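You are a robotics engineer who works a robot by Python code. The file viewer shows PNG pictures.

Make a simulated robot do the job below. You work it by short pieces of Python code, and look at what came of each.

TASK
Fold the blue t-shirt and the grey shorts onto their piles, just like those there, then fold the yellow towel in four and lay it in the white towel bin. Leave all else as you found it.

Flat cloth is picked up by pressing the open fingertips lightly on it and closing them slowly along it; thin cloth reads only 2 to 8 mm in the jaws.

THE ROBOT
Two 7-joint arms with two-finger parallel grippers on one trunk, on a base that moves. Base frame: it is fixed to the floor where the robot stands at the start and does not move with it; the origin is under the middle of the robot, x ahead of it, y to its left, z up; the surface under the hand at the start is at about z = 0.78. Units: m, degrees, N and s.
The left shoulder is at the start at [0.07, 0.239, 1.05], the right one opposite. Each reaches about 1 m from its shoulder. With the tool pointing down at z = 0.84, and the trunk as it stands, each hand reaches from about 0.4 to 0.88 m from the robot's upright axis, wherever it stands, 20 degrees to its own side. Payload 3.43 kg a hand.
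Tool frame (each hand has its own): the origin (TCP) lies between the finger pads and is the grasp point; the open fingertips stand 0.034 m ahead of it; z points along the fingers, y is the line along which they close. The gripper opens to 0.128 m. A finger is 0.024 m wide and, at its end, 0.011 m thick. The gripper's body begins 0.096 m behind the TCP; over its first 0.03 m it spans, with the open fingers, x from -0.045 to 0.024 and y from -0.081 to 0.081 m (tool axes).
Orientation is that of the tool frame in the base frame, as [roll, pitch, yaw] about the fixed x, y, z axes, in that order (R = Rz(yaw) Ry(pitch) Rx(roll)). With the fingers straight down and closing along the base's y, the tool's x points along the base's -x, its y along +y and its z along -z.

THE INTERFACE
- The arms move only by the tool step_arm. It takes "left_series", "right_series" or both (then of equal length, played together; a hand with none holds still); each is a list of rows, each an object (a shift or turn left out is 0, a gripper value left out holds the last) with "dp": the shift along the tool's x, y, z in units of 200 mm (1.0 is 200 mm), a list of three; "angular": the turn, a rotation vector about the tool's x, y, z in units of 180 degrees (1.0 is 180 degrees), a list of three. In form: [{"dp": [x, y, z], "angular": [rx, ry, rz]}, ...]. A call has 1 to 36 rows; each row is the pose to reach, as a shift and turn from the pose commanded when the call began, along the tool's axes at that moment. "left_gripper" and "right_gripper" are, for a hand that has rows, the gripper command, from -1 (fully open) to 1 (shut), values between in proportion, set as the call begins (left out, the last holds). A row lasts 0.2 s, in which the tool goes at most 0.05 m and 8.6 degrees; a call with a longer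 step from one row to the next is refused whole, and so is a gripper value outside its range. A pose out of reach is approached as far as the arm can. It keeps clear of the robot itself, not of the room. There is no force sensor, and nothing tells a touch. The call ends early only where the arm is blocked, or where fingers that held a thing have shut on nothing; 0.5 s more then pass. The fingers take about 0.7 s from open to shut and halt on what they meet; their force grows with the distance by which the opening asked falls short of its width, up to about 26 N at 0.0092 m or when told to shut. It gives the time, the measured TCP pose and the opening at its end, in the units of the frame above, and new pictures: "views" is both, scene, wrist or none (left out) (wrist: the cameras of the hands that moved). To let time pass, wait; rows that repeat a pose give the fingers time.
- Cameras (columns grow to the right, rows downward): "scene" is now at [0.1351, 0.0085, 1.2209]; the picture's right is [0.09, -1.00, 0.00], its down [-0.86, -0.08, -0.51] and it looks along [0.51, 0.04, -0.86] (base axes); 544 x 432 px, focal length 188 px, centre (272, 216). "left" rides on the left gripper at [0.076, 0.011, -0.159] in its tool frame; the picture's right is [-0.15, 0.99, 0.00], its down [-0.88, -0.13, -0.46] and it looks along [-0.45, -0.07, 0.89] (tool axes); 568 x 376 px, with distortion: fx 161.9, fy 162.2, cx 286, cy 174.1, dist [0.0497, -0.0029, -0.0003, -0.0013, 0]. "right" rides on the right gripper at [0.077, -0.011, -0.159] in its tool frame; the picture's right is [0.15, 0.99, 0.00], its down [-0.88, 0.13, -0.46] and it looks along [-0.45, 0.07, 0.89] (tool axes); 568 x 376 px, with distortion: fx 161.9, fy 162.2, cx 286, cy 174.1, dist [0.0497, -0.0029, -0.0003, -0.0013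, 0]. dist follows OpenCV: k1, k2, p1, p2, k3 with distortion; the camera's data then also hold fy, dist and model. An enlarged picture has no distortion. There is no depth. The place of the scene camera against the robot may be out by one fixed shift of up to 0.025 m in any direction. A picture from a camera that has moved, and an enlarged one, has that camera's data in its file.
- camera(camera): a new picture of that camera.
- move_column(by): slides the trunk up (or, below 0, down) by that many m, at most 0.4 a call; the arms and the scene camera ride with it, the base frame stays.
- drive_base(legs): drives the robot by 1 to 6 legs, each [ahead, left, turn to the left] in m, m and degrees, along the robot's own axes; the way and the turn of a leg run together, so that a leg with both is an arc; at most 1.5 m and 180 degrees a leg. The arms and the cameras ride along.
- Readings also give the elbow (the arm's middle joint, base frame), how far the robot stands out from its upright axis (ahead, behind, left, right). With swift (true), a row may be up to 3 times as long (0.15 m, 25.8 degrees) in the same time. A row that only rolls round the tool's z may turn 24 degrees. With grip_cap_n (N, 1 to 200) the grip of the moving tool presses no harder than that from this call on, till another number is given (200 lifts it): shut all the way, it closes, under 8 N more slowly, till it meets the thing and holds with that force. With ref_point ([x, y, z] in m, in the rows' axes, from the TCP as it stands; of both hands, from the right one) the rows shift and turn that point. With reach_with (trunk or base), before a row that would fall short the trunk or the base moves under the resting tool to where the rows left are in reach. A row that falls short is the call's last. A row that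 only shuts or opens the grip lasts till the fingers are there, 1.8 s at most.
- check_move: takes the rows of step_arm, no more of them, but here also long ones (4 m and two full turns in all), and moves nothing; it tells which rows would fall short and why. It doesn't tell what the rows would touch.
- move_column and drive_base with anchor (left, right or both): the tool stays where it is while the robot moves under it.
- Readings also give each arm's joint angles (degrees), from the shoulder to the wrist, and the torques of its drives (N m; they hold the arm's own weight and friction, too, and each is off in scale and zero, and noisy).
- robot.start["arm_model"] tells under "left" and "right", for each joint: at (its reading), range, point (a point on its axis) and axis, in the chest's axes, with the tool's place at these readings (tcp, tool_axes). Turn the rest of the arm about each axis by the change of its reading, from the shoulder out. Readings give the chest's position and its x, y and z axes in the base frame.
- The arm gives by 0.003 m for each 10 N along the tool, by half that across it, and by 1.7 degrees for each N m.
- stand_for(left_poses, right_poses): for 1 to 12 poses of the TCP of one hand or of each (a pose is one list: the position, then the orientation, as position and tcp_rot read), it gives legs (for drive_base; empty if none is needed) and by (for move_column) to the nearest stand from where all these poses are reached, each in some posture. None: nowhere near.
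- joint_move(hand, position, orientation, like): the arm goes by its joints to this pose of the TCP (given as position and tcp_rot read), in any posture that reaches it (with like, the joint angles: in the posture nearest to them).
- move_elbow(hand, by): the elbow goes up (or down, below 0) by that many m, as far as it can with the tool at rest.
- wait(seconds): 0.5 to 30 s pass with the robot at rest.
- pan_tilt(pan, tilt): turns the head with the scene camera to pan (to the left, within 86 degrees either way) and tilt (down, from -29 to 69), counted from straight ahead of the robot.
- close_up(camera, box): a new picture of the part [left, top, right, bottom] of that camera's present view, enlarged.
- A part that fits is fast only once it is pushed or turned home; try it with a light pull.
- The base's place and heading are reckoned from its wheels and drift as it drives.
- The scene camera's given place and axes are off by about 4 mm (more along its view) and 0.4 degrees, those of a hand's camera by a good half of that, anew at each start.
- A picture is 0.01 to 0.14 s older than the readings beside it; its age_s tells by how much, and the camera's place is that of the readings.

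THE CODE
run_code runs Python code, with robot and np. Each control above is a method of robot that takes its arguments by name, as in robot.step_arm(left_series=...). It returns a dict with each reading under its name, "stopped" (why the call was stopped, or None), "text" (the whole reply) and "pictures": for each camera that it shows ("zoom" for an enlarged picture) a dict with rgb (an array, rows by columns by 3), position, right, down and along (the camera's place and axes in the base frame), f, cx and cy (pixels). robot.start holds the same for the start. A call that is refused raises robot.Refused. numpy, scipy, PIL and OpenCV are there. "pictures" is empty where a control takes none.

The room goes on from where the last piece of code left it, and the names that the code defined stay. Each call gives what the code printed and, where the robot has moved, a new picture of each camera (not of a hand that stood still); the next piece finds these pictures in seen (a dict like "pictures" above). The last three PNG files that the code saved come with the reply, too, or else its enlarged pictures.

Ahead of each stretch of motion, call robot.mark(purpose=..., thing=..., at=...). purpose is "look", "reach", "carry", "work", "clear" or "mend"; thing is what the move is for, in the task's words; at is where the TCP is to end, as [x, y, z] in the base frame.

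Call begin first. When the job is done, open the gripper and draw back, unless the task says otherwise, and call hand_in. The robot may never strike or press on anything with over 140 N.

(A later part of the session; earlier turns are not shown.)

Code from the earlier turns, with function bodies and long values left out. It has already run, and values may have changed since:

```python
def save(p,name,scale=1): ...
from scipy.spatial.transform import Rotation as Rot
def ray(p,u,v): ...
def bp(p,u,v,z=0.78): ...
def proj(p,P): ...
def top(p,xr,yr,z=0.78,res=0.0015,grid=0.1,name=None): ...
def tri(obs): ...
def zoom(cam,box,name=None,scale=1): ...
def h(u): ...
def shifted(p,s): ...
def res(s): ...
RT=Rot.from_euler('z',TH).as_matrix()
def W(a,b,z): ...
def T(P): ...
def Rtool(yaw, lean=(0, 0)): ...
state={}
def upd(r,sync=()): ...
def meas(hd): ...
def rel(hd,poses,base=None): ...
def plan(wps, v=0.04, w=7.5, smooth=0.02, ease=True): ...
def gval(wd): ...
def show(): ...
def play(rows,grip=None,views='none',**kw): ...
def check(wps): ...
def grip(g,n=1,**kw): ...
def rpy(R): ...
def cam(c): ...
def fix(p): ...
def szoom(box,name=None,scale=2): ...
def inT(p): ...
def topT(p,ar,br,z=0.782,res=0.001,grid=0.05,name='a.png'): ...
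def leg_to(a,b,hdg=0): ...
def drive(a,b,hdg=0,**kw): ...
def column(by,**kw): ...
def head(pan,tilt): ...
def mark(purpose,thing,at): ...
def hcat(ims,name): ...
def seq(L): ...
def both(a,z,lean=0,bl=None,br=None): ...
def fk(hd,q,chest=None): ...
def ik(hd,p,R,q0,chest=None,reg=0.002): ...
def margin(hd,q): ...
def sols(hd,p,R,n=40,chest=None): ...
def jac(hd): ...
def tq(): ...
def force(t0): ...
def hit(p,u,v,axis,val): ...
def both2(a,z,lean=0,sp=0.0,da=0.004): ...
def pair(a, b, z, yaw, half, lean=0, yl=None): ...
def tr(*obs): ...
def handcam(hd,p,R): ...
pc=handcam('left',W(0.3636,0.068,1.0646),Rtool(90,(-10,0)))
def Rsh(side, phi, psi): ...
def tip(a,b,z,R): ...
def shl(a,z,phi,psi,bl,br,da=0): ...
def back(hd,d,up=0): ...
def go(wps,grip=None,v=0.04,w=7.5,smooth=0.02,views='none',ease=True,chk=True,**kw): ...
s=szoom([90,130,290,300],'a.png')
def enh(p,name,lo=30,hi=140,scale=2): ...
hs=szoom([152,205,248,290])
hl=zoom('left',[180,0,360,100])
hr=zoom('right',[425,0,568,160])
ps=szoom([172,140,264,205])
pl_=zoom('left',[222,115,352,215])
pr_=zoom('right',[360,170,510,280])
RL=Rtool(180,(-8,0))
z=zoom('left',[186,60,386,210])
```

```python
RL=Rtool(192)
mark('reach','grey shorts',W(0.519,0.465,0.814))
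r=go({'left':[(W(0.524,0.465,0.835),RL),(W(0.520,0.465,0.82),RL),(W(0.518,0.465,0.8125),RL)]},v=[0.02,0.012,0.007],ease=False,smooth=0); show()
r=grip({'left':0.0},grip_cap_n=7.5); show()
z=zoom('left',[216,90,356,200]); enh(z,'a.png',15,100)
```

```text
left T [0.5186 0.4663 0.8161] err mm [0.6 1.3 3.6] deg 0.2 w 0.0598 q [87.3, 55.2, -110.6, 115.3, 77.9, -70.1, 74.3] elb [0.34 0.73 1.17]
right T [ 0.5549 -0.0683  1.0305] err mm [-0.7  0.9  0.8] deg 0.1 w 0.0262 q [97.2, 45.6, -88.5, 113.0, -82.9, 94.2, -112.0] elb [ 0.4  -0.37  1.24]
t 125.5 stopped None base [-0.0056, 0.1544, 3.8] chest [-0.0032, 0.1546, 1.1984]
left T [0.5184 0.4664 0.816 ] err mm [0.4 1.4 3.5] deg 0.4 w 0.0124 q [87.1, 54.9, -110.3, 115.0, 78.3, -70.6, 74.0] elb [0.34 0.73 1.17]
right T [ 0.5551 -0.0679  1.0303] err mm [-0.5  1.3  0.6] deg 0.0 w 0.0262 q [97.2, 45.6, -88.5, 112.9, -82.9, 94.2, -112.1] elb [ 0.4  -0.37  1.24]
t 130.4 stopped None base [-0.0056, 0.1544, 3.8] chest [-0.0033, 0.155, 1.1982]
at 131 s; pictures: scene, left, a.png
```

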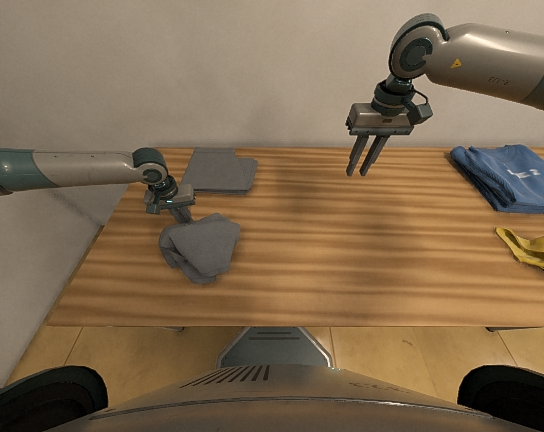

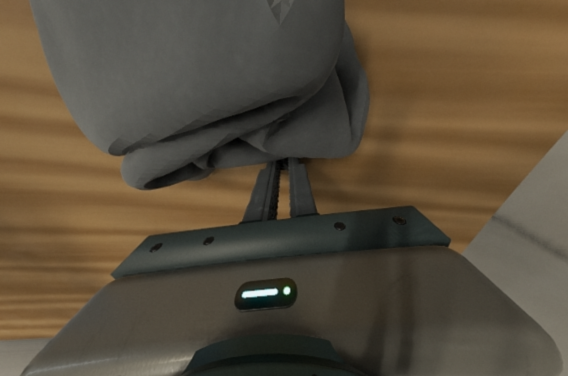

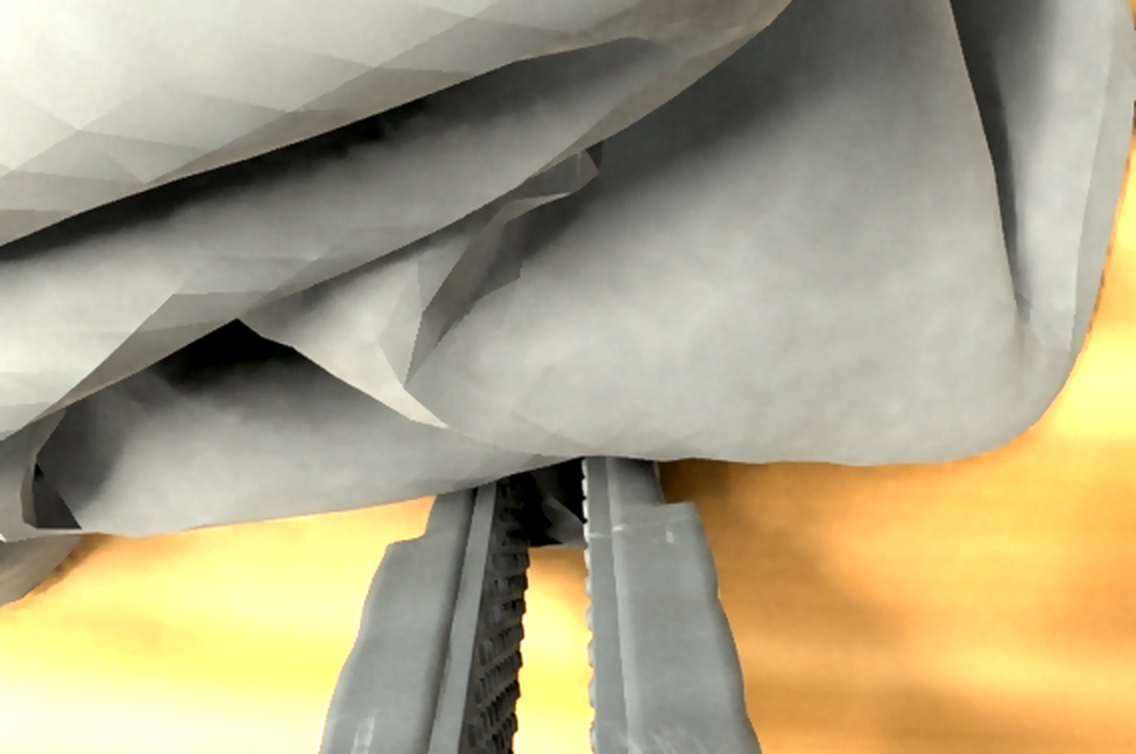

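```python
mark('work','grey shorts',W(0.55,0.30,1.33))
r=go({'left':[(W(0.522,0.465,0.83),Rtool(192)),(W(0.535,0.455,0.93),Rtool(192)),(W(0.53,0.38,1.15),Rtool(186,(5,0))),(W(0.55,0.30,1.33),Rtool(180,(20,-20)))]},grip={'left':0},v=[0.008,0.022,0.035,0.035],grip_cap_n=200); show()
s=szoom([120,20,330,300]); enh(s,'a.png',25,135)
```

```text
left T [0.5497 0.3011 1.3304] err mm [-0.3  1.1  0.4] deg 0.2 w 0.0087 q [124.9, 42.6, -81.3, 105.5, 113.1, -86.5, 69.6] elb [0.34 0.66 1.4 ]
right T [ 0.5556 -0.0681  1.0299] err mm [-0.   1.1  0.2] deg 0.0 w 0.0262 q [97.1, 45.6, -88.5, 113.1, -83.0, 94.1, -112.0] elb [ 0.4  -0.37  1.24]
t 135.8 stopped None base [-0.0056, 0.1544, 3.9] chest [-0.0022, 0.1549, 1.1992]
at 136 s; pictures: scene, left, a.png
```

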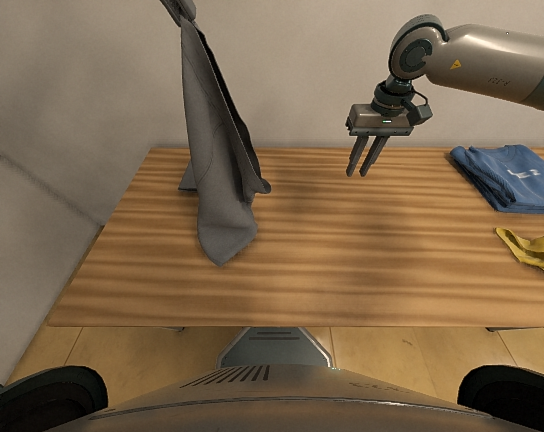

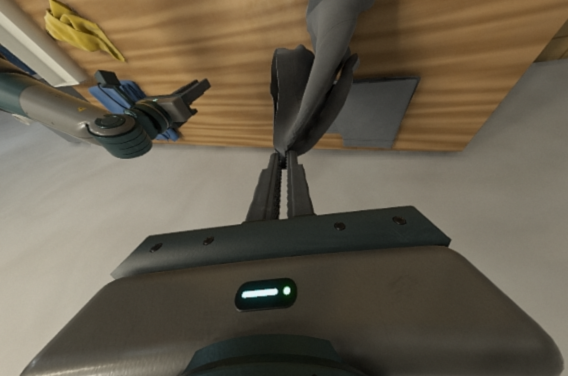

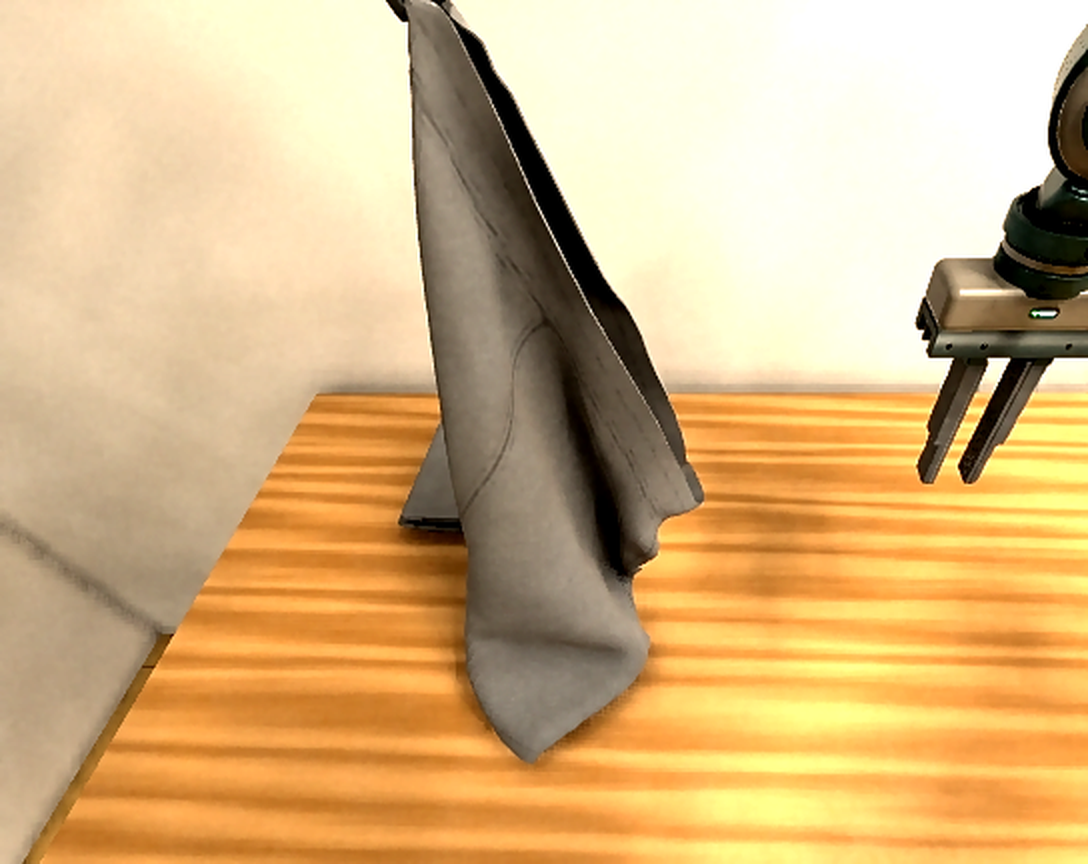

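```python
cs=szoom([215,140,300,225]); enh(cs,'a.png',25,125)
cl=zoom('left',[245,20,385,150]); enh(cl,'b.png',15,105)
pr=cam('right'); save(pr,'c.png',2)
```

```text
at 139 s; pictures: a.png, b.png, c.png
```

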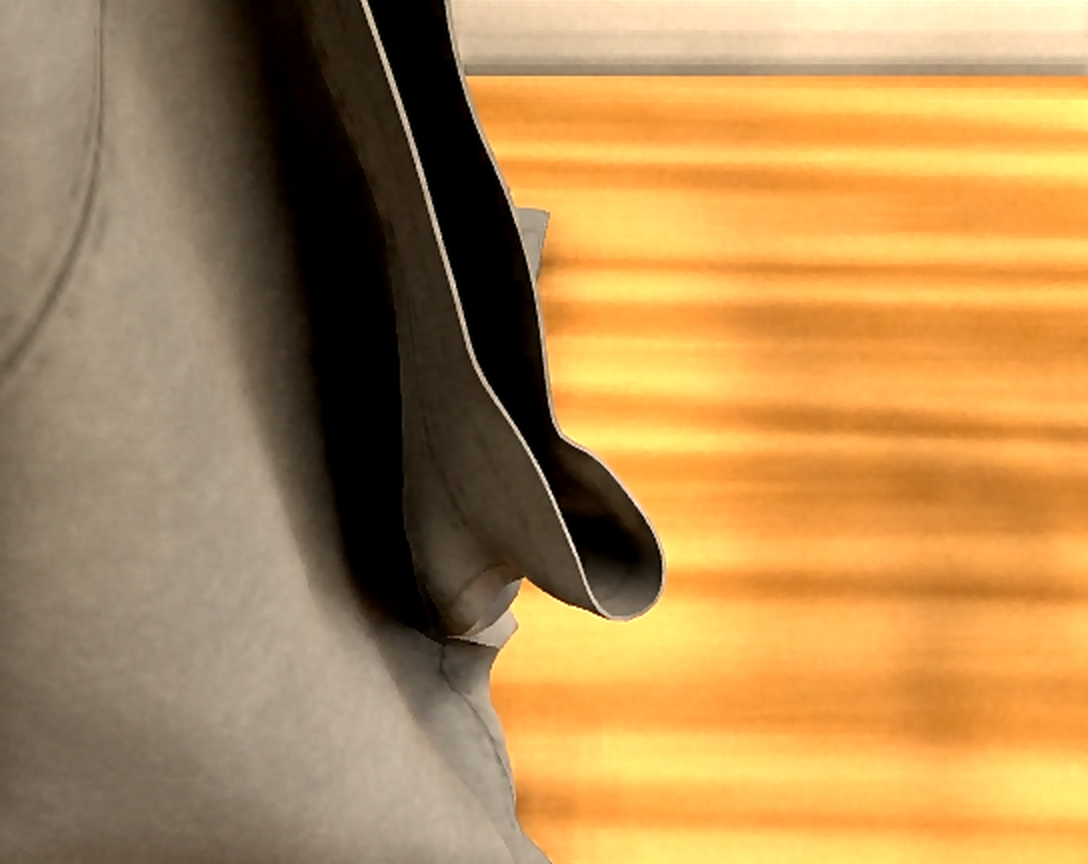

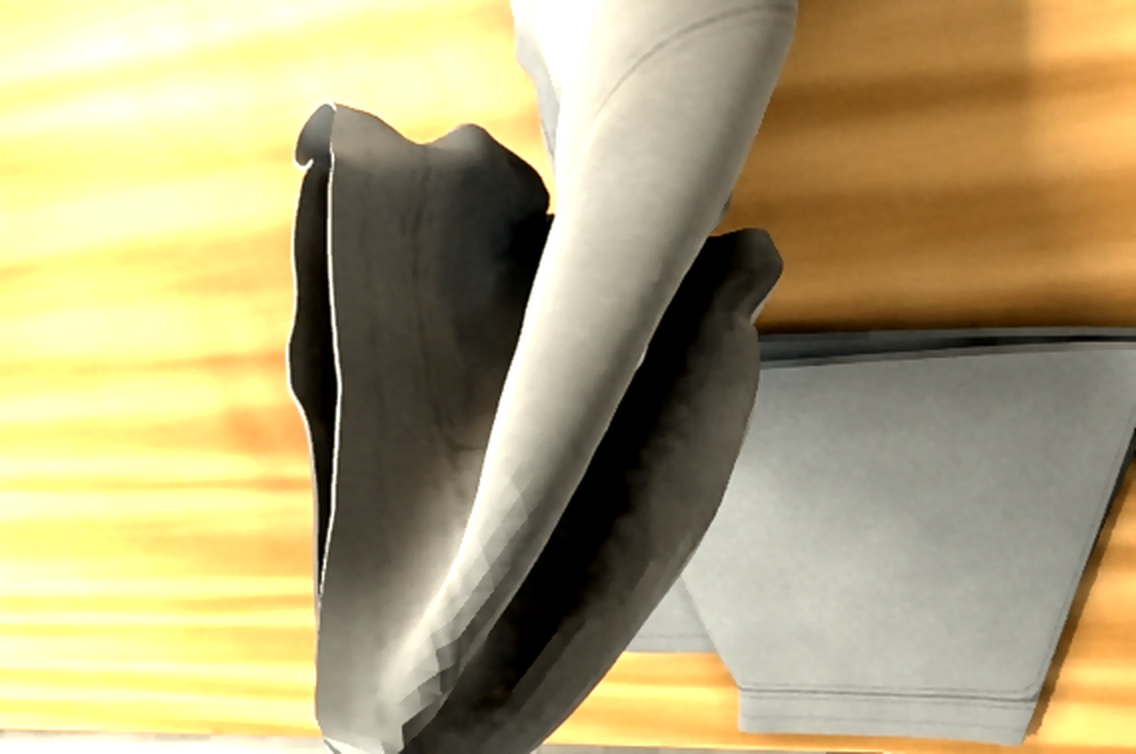

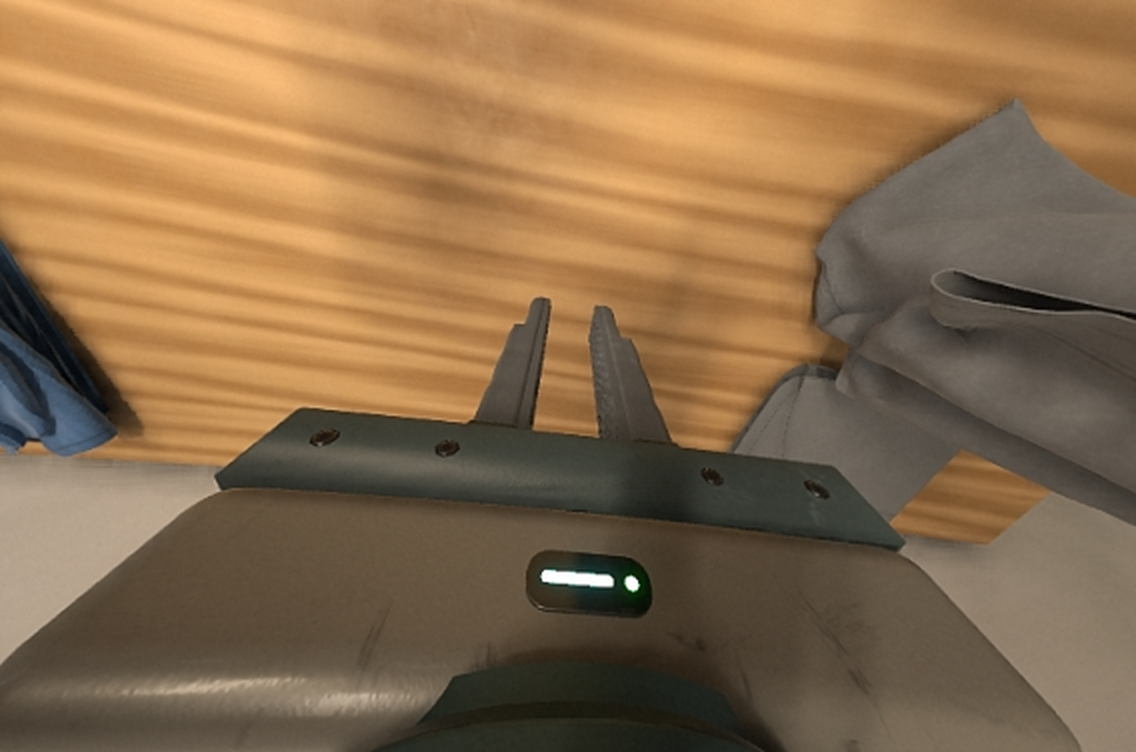

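```python
cr=zoom('right',[440,105,568,200]); enh(cr,'a.png',40,170)
print('bend',tr((cs,632,617),(cl,315,112),(pr,933,281)))
print('bend2',tr((cs,632,617),(pr,933,281)))
print('near kink',tr((cs,478,372),(cl,331,165)))
print('far kink',tr((cs,559,434),(cl,312,163)))
print('side notch',tr((cs,522,577),(cl,425,146)))
print('C1 tips',T(meas('left')[0]+0.034*meas('left')[1][:,2]).round(3))
```

```text
bend (array([0.498, 0.175, 0.959]), 12.8)
bend2 (array([0.505, 0.185, 0.948]), 7.3)
near kink (array([0.492, 0.212, 1.053]), 9.2)
far kink (array([0.495, 0.195, 1.029]), 7.9)
side notch (array([0.512, 0.212, 0.953]), 3.7)
C1 tips [0.561 0.29  1.3  ]
at 142 s; pictures: a.png
```

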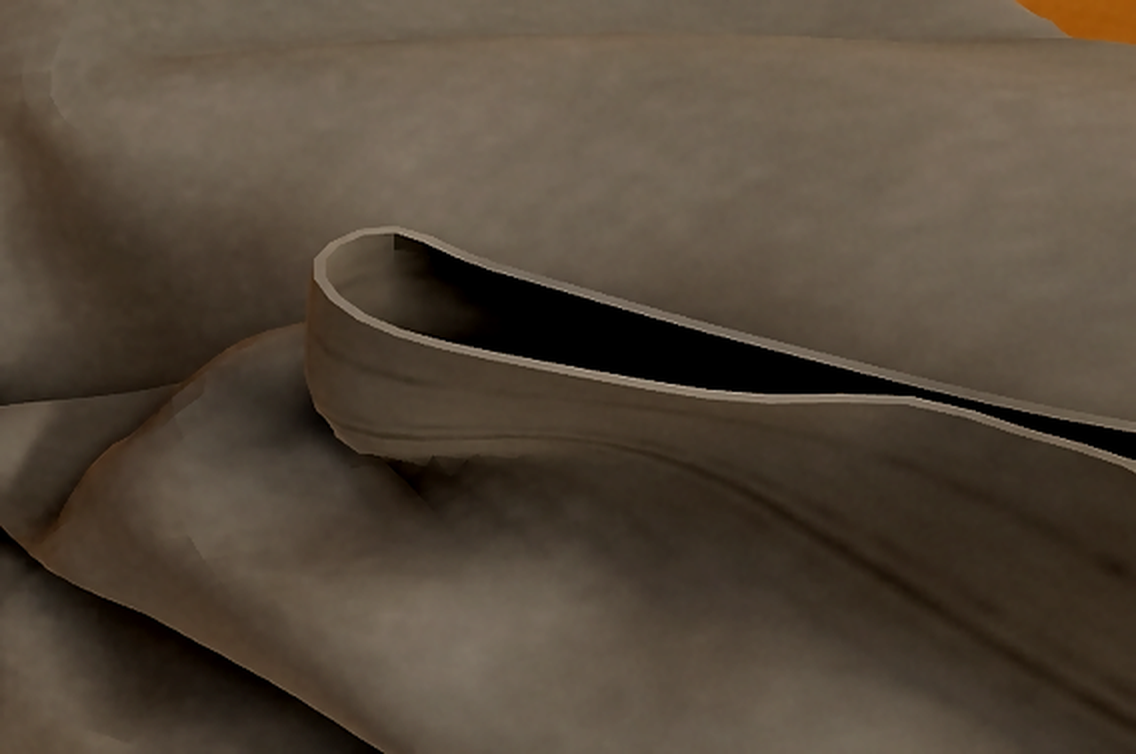

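```python
RG=Rtool(90,(0,60))
RG=RT@Rot.from_euler('z',-8,degrees=True).as_matrix()@RT.T@RG
G=np.array([0.503,0.214,0.968])   # fingertips at the grasp
d=T(RG[:,2]); print(d.round(2))
pre=tip(*(G-0.075*d),RG)
q,e=ik('right',*tip(*G,RG),state['right_joint angles']); print(q.round(),e)
print(check({'right':[pre,tip(*G,RG)]}))
mark('reach','grey shorts',tip(*G,RG)[0])
r=go({'right':[tip(0.50,0.05,1.02,Rtool(120,(0,35))),pre]},grip={'right':0.075},v=0.035,w=8); show()
cr=zoom('right',[186,60,386,210]); enh(cr,'a.png',30,160)
cs=szoom([215,140,320,225]); enh(cs,'b.png',25,125)
```

```text
[ 0.12  0.86 -0.5 ]
[  52.   37.  -59.  126. -106.   51.   -6.] 0.0021898385697920225
every row is in reach
left T [0.5497 0.3013 1.3301] err mm [-0.3  1.3  0.1] deg 0.2 w 0.0087 q [124.8, 42.6, -81.3, 105.5, 113.0, -86.5, 69.6] elb [0.34 0.66 1.4 ]
right T [0.49   0.1218 1.0227] err mm [0.2 1.2 0.2] deg 0.2 w 0.0751 q [77.6, 52.4, -84.9, 130.6, -92.4, 31.5, -7.8] elb [ 0.36 -0.4   1.14]
t 148.1 stopped None base [-0.0056, 0.1544, 3.8] chest [-0.0025, 0.1548, 1.1992]
at 148 s; pictures: scene, right, a.png, b.png
```

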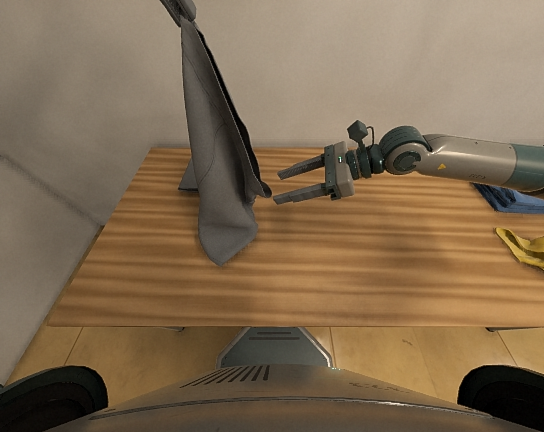

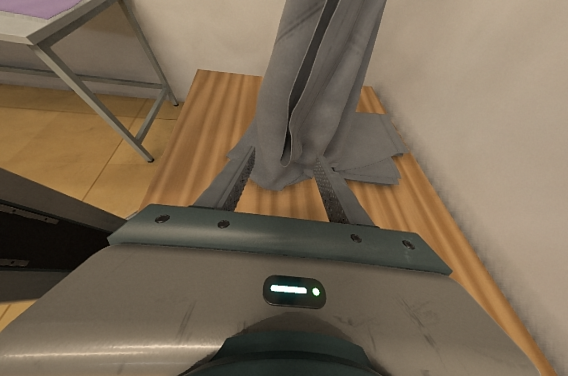

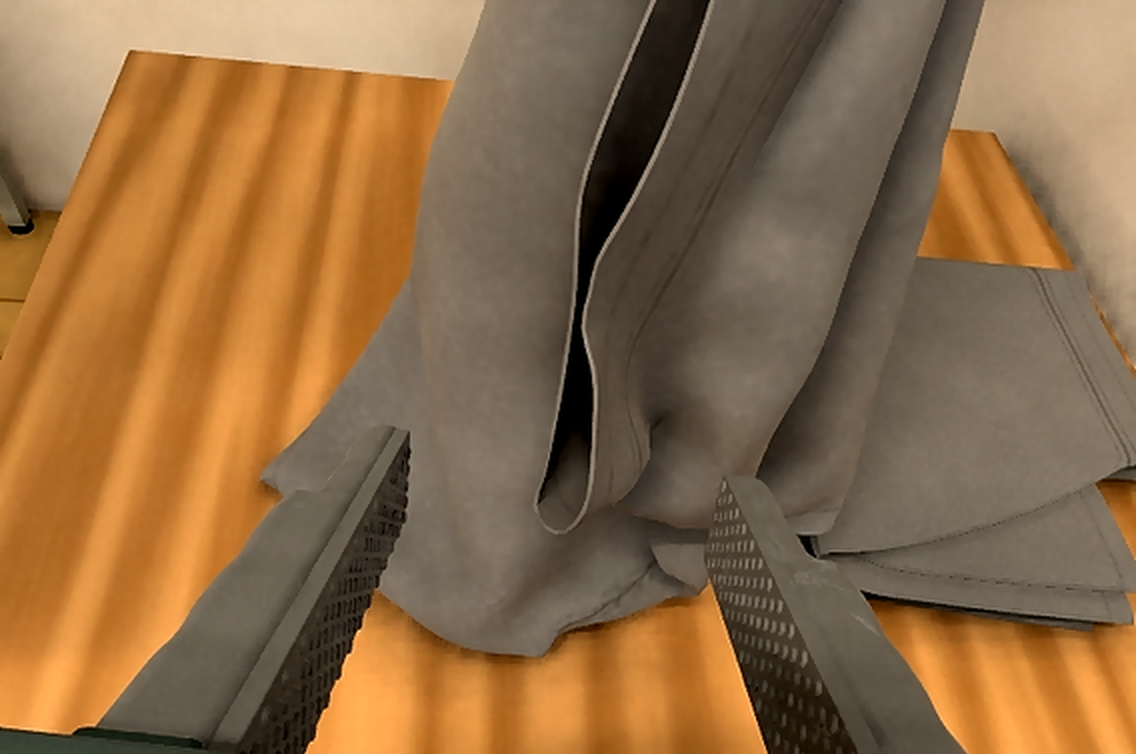

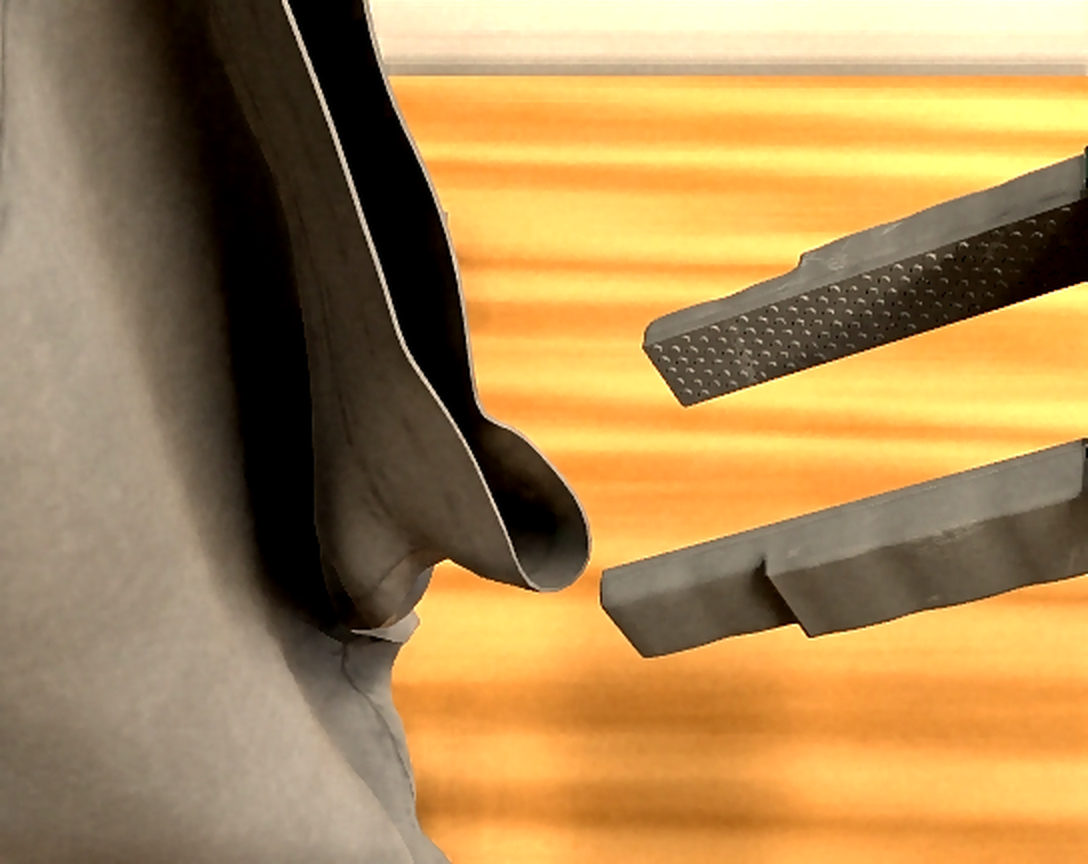

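```python
p,R=meas('right'); wv=state['right_width']/2
for nm,loc,uv in [('far top',[0.012,wv,0.034],(645,345)),('far bot',[-0.012,wv,0.034],(686,405))]:
    for sg in (1,-1):
        P=p+R@np.array([loc[0],sg*loc[1],loc[2]]); print(nm,sg,(np.array(proj(cs,P))*2+0.5).round(),uv)
print('bend',tr((cs,555,590),(cr,560,532)))
print('far kink',tr((cs,482,414),(cr,585,325)))
print('notch',tr((cs,447,558),(cr,620,500)))
```

```text
far top 1 [644. 356.] (645, 345)
far top -1 [605. 570.] (645, 345)
far bot 1 [686. 417.] (686, 405)
far bot -1 [652. 630.] (686, 405)
bend (array([0.5  , 0.175, 0.957]), 1.5)
far kink (array([0.499, 0.192, 1.026]), 2.1)
notch (array([0.528, 0.207, 0.936]), 4.4)
at 148 s; pictures: none, as the robot has not moved
```

```python
RG=RT@Rot.from_euler('z',-22,degrees=True).as_matrix()@RT.T@Rtool(90,(0,60))
G=np.array([0.513,0.205,0.960]); d=T(RG[:,2])
mark('reach','grey shorts',tip(*G,RG)[0])
r=go({'right':[tip(*(G-0.04*d),RG),tip(*G,RG)]},v=[0.025,0.018],ease=False,smooth=0.005)
r=grip({'right':0.0},grip_cap_n=30); show()
cr=zoom('right',[186,60,386,210]); enh(cr,'a.png',30,160)
cs=szoom([215,140,320,225]); enh(cs,'b.png',25,125)
```

```text
left T [0.5497 0.3016 1.33  ] err mm [-0.3  1.6  0. ] deg 0.2 w 0.0087 q [124.9, 42.6, -81.3, 105.4, 113.1, -86.6, 69.6] elb [0.34 0.66 1.4 ]
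right T [0.5024 0.179  0.9775] err mm [0.4 1.3 0.5] deg 0.3 w 0.0032 q [65.6, 41.9, -80.0, 133.7, -135.2, 42.5, 32.1] elb [ 0.39 -0.35  1.06]
t 150.7 stopped None base [-0.0056, 0.1544, 3.9] chest [-0.0025, 0.1551, 1.198]
at 151 s; pictures: scene, right, a.png, b.png
```

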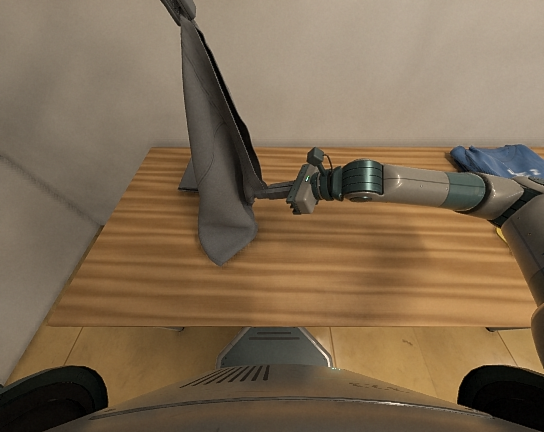

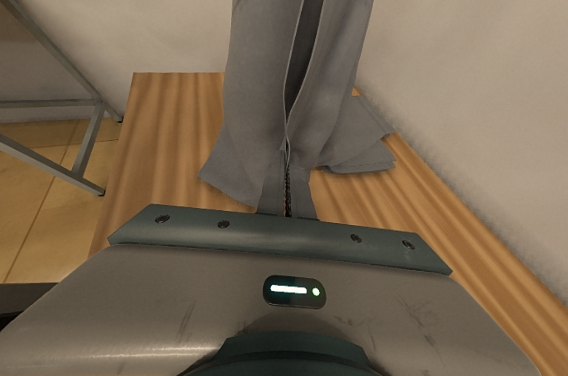

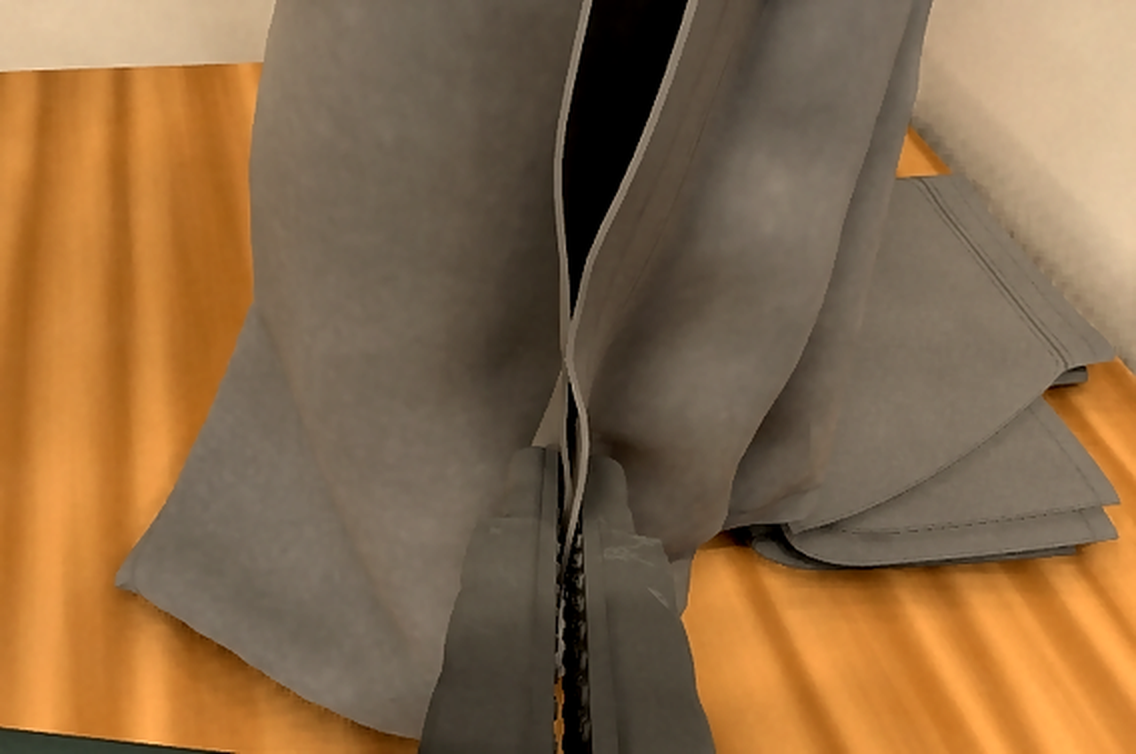

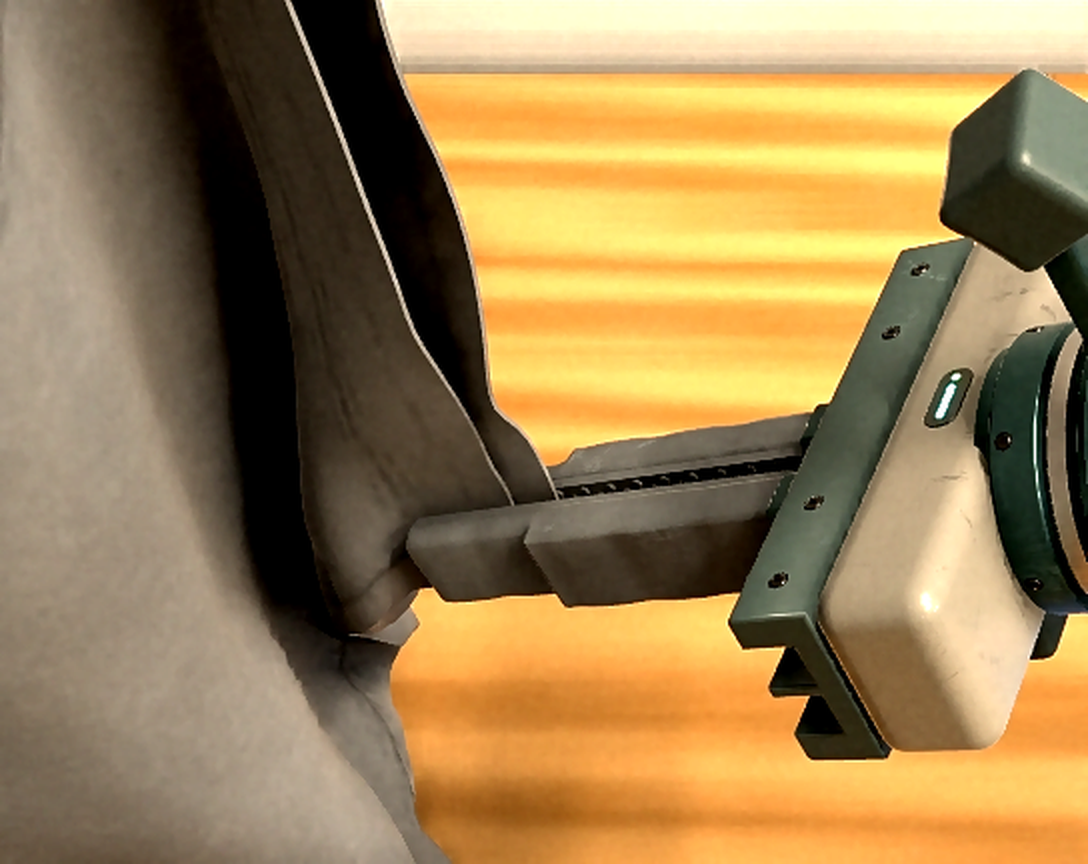

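```python
L=[{'left':tip(0.57,0.31,1.305,Rtool(190,(15,-18))),'right':tip(0.53,0.10,1.04,Rtool(80,(5,42)))},
   {'left':tip(0.58,0.325,1.305,Rtool(200,(12,-15))),'right':tip(0.56,0.015,1.16,Rtool(86,(8,25)))},
   {'left':tip(0.59,0.335,1.305,Rtool(215,(10,-12))),'right':tip(0.59,-0.017,1.305,Rtool(90,(10,8)))}]
mark('work','grey shorts',L[-1]['right'][0])
r=go(seq(L),v=0.035,w=7); show()
s=szoom([150,0,400,240]); enh(s,'a.png',25,135)
```

```text
left T [0.5839 0.3427 1.3382] err mm [-0.2  0.7  0.5] deg 0.0 w 0.0082 q [128.3, 38.0, -89.8, 89.4, 119.5, -97.3, 92.2] elb [0.35 0.63 1.42]
right T [ 0.5838 -0.0205  1.3379] err mm [-0.3  1.2 -0.3] deg 0.2 w 0.0032 q [123.7, 35.2, -81.8, 89.2, -65.8, 104.3, -28.8] elb [ 0.38 -0.3   1.41]
t 154.7 stopped None base [-0.0056, 0.1544, 3.8] chest [-0.002, 0.155, 1.199]
at 155 s; pictures: scene, right, left, a.png
```

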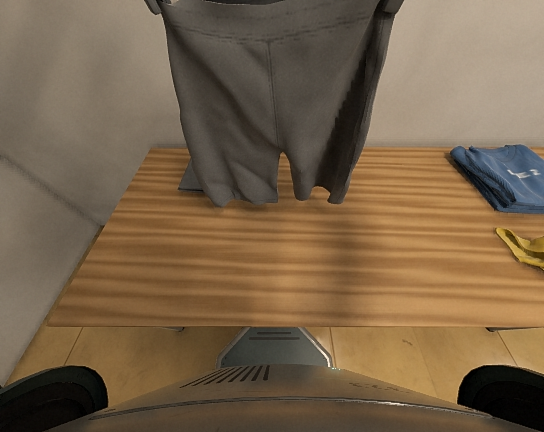

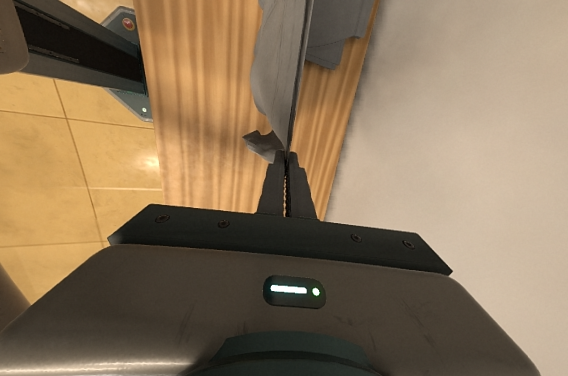

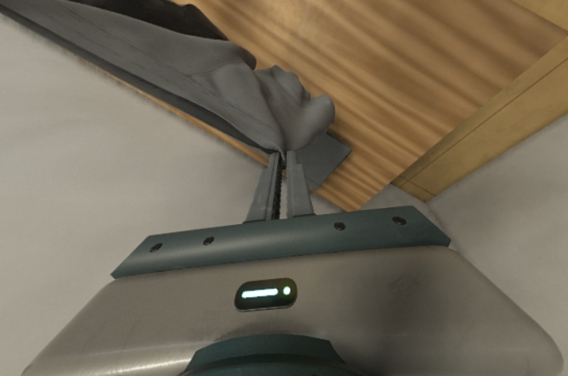

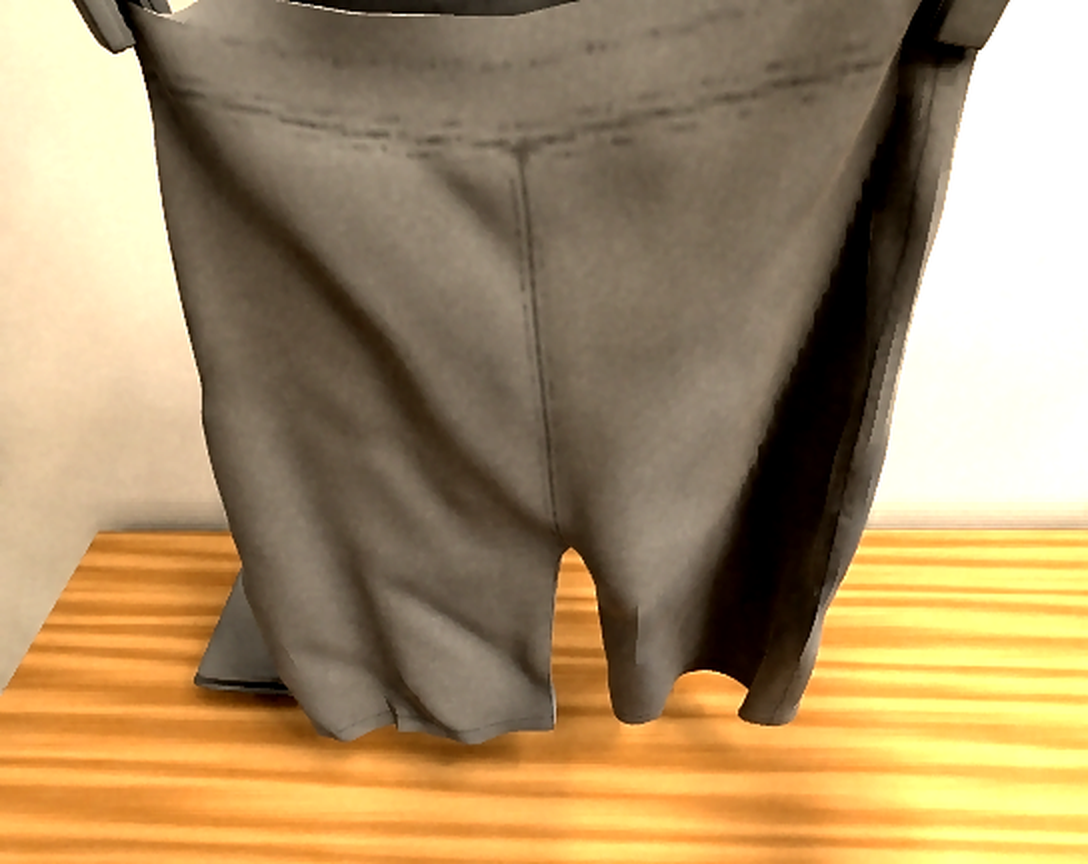

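```python
for nm,uv in {'crotch':(570,547),'band':(520,148),'hemL':(335,740),'hemR':(770,724),'inL':(555,727)}.items(): print(nm,hit(s,h(uv[0]),h(uv[1]),0,0.58).round(3))
pr=cam('right'); pl=cam('left')
hcat([topT(pr,(-1.2,0.6),(-0.9,1.3),z=0.0,res=0.003,grid=0.2,name=None),topT(pl,(-1.2,0.6),(-0.9,1.3),z=0.0,res=0.003,grid=0.2,name=None)],'a.png')
# where the stool and boxes seen during the second shirt fold stand on the floor
pcR=handcam('right',W(0.3715,-0.56,1.0655),Rtool(90,(-10,0)))
for uv in [(85,235),(30,262),(65,178),(0,185)]: print('R',hit(pcR,*uv,2,0.0).round(2))
for uv in [(100,235),(60,222),(20,190)]: print('L',hit(pc,*uv,2,0.0).round(2))
```

```text
crotch [0.58  0.139 1.054]
band [0.58  0.172 1.276]
hemL [0.58 0.37 0.82]
hemR [ 0.58  -0.068  0.849]
inL [0.58  0.145 0.843]
R [-2.21 -2.61  0.  ]
R [-3.53 -3.6   0.  ]
R [-2.05 -1.71  0.  ]
R [-2.98 -2.02  0.  ]
L [-2.69 -1.29  0.  ]
L [-3.15 -1.04  0.  ]
L [-3.22 -0.51  0.  ]
at 158 s; pictures: a.png
```

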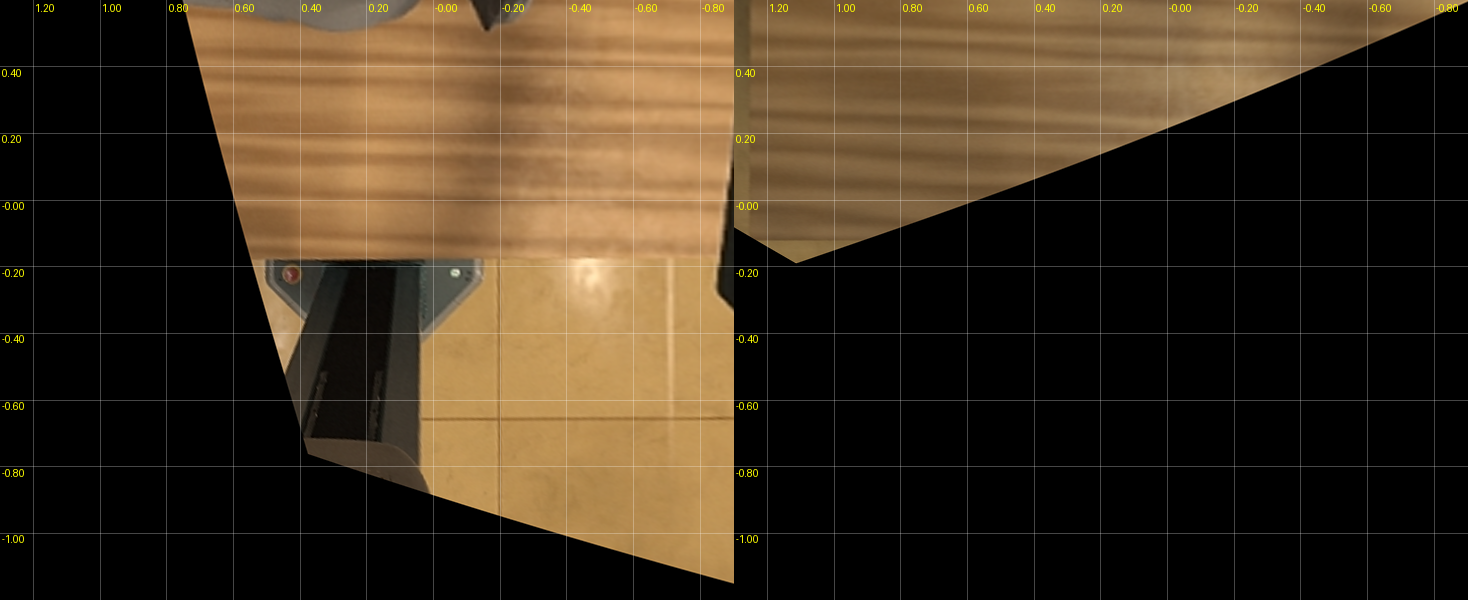

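```python
def base_T():
    x,y,hh=state['robot x, y, heading']; return T([x,y,0])[:2]
A0,B0=base_T(); print(A0,B0)
def hang(ar,z,ln,br=0.0):
    a0,b0=base_T()
    return {'left':tip(a0+ar,b0+br+0.176,z,Rtool(215,(ln,-12))),'right':tip(a0+ar,b0+br-0.176,z,Rtool(90,(ln,8)))}
drag=[hang(0.40,1.29,-10),hang(0.36,1.2,-20),hang(0.36,0.86,-25),hang(0.44,0.815,-30),hang(0.65,0.812,-15),hang(0.835,0.80,18)]
print(check(seq(drag)))
def f1(ph,zl=0):
    a0,b0=base_T(); c=np.cos(np.radians(ph)); sn=np.sin(np.radians(ph))
    return {'left':tip(a0+0.835-0.02*sn,b0+0.176*c,0.80+0.15*sn,Rtool(215-ph*0.3,(18+ph*0.1,-12-ph*0.08))),'right':tip(a0+0.405,b0+0.27*c,0.785+0.22*sn,Rtool(180,(-10,0)))}
pre=f1(0); pre['right']=tip(A0+0.45,B0+0.1,0.87,Rtool(150,(-10,0)))
c=seq(drag+[pre]+[f1(p) for p in (0,45,90,135,180)])
print(check(c))
```

```text
0.004240685348763271 0.1544433118907154
every row is in reach
every row is in reach
at 160 s; pictures: scene
```

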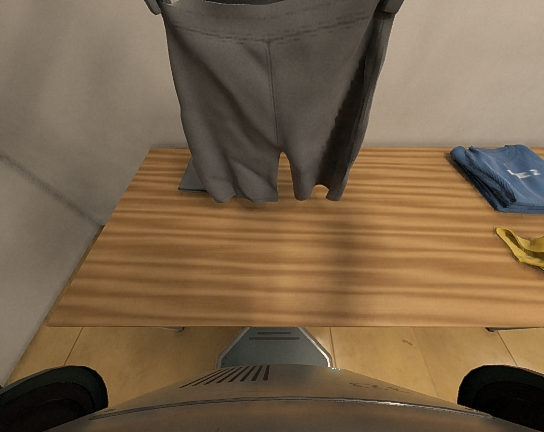

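```python
mark('work','grey shorts',W(0.11,0.126,0.89))
r=drive(-0.26,-0.05)
r=go(seq([hang(0.40,1.30,-10),hang(0.355,1.2,-20),hang(0.36,0.87,-25)]),v=0.035); show()
save(cam('scene'),'a.png',2)
```

```text
left T [0.1108 0.1336 0.9002] err mm [-0.5 -0.2  0.1] deg 0.4 w 0.008 q [92.8, 48.9, -109.8, 127.5, 108.9, -69.3, 105.7] elb [0.11 0.49 1.2 ]
right T [ 0.1097 -0.2299  0.9003] err mm [-1.7 -0.3 -0.2] deg 0.5 w 0.0034 q [88.5, 47.6, -103.6, 128.0, -74.0, 76.2, -14.0] elb [ 0.12 -0.58  1.18]
t 168.1 stopped None base [-0.2593, -0.0657, 3.6] chest [-0.2517, -0.0642, 1.1997]
at 168 s; pictures: scene, right, left, a.png
```

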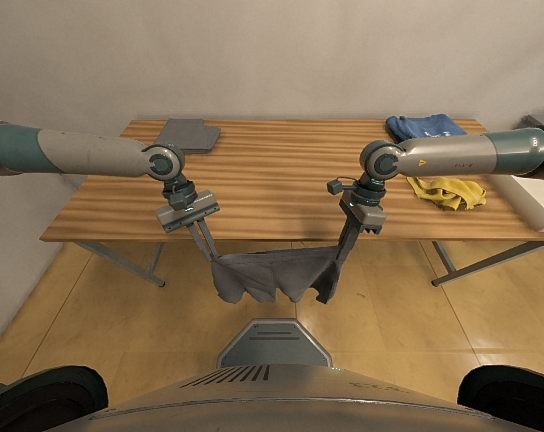

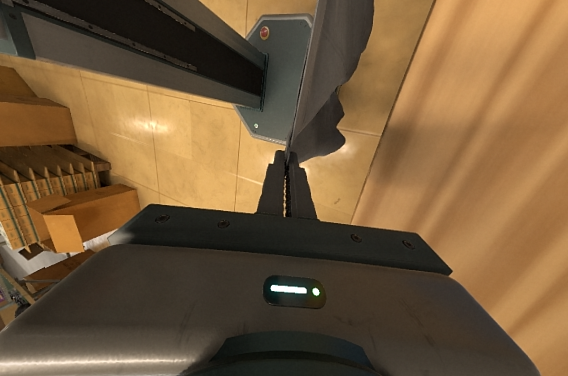

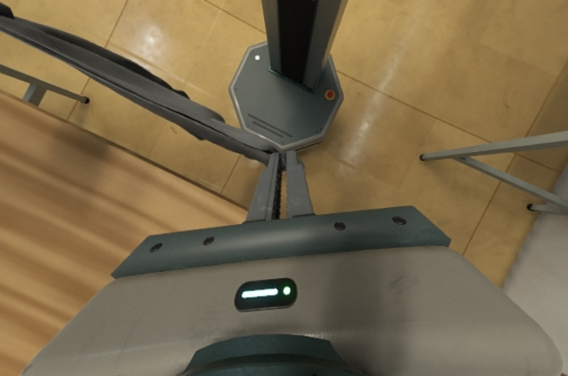

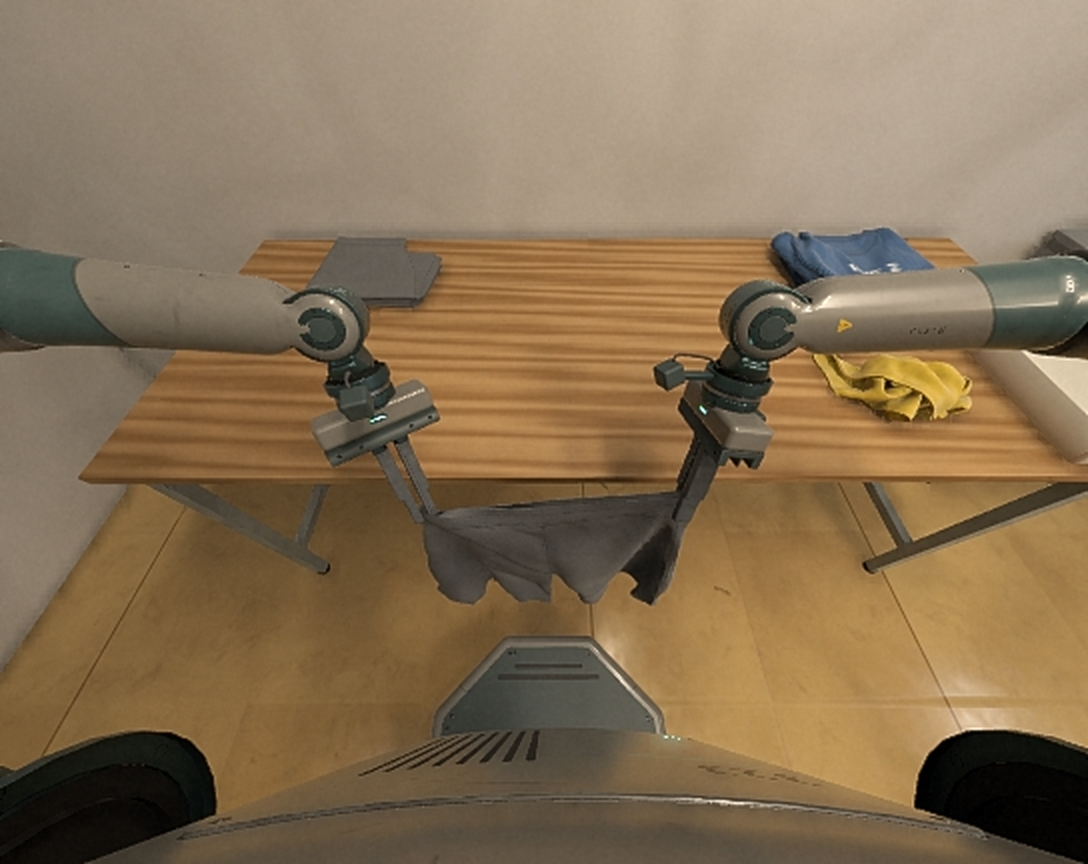

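```python
mark('work','grey shorts',W(0.56,0.13,0.835))
r=go(seq([hang(0.41,0.82,-30),hang(0.47,0.808,-30),hang(0.65,0.806,-15),hang(0.835,0.802,16)]),v=0.022,w=6); show()
s=szoom([170,130,390,290]); enh(s,'a.png',25,150)
```

```text
left T [0.5629 0.1342 0.8352] err mm [0.1 0.3 1.3] deg 0.1 w 0.0082 q [85.3, 24.6, -105.5, 60.1, 95.6, -52.4, 69.8] elb [0.21 0.34 1.16]
right T [ 0.5622 -0.2293  0.8343] err mm [-0.5  0.5 -0.1] deg 0.2 w 0.0032 q [83.3, 24.1, -100.4, 60.7, -93.2, 57.7, -51.2] elb [ 0.21 -0.43  1.15]
t 173.8 stopped None base [-0.2593, -0.0657, 3.6] chest [-0.2498, -0.0641, 1.1994]
at 174 s; pictures: scene, right, left, a.png
```

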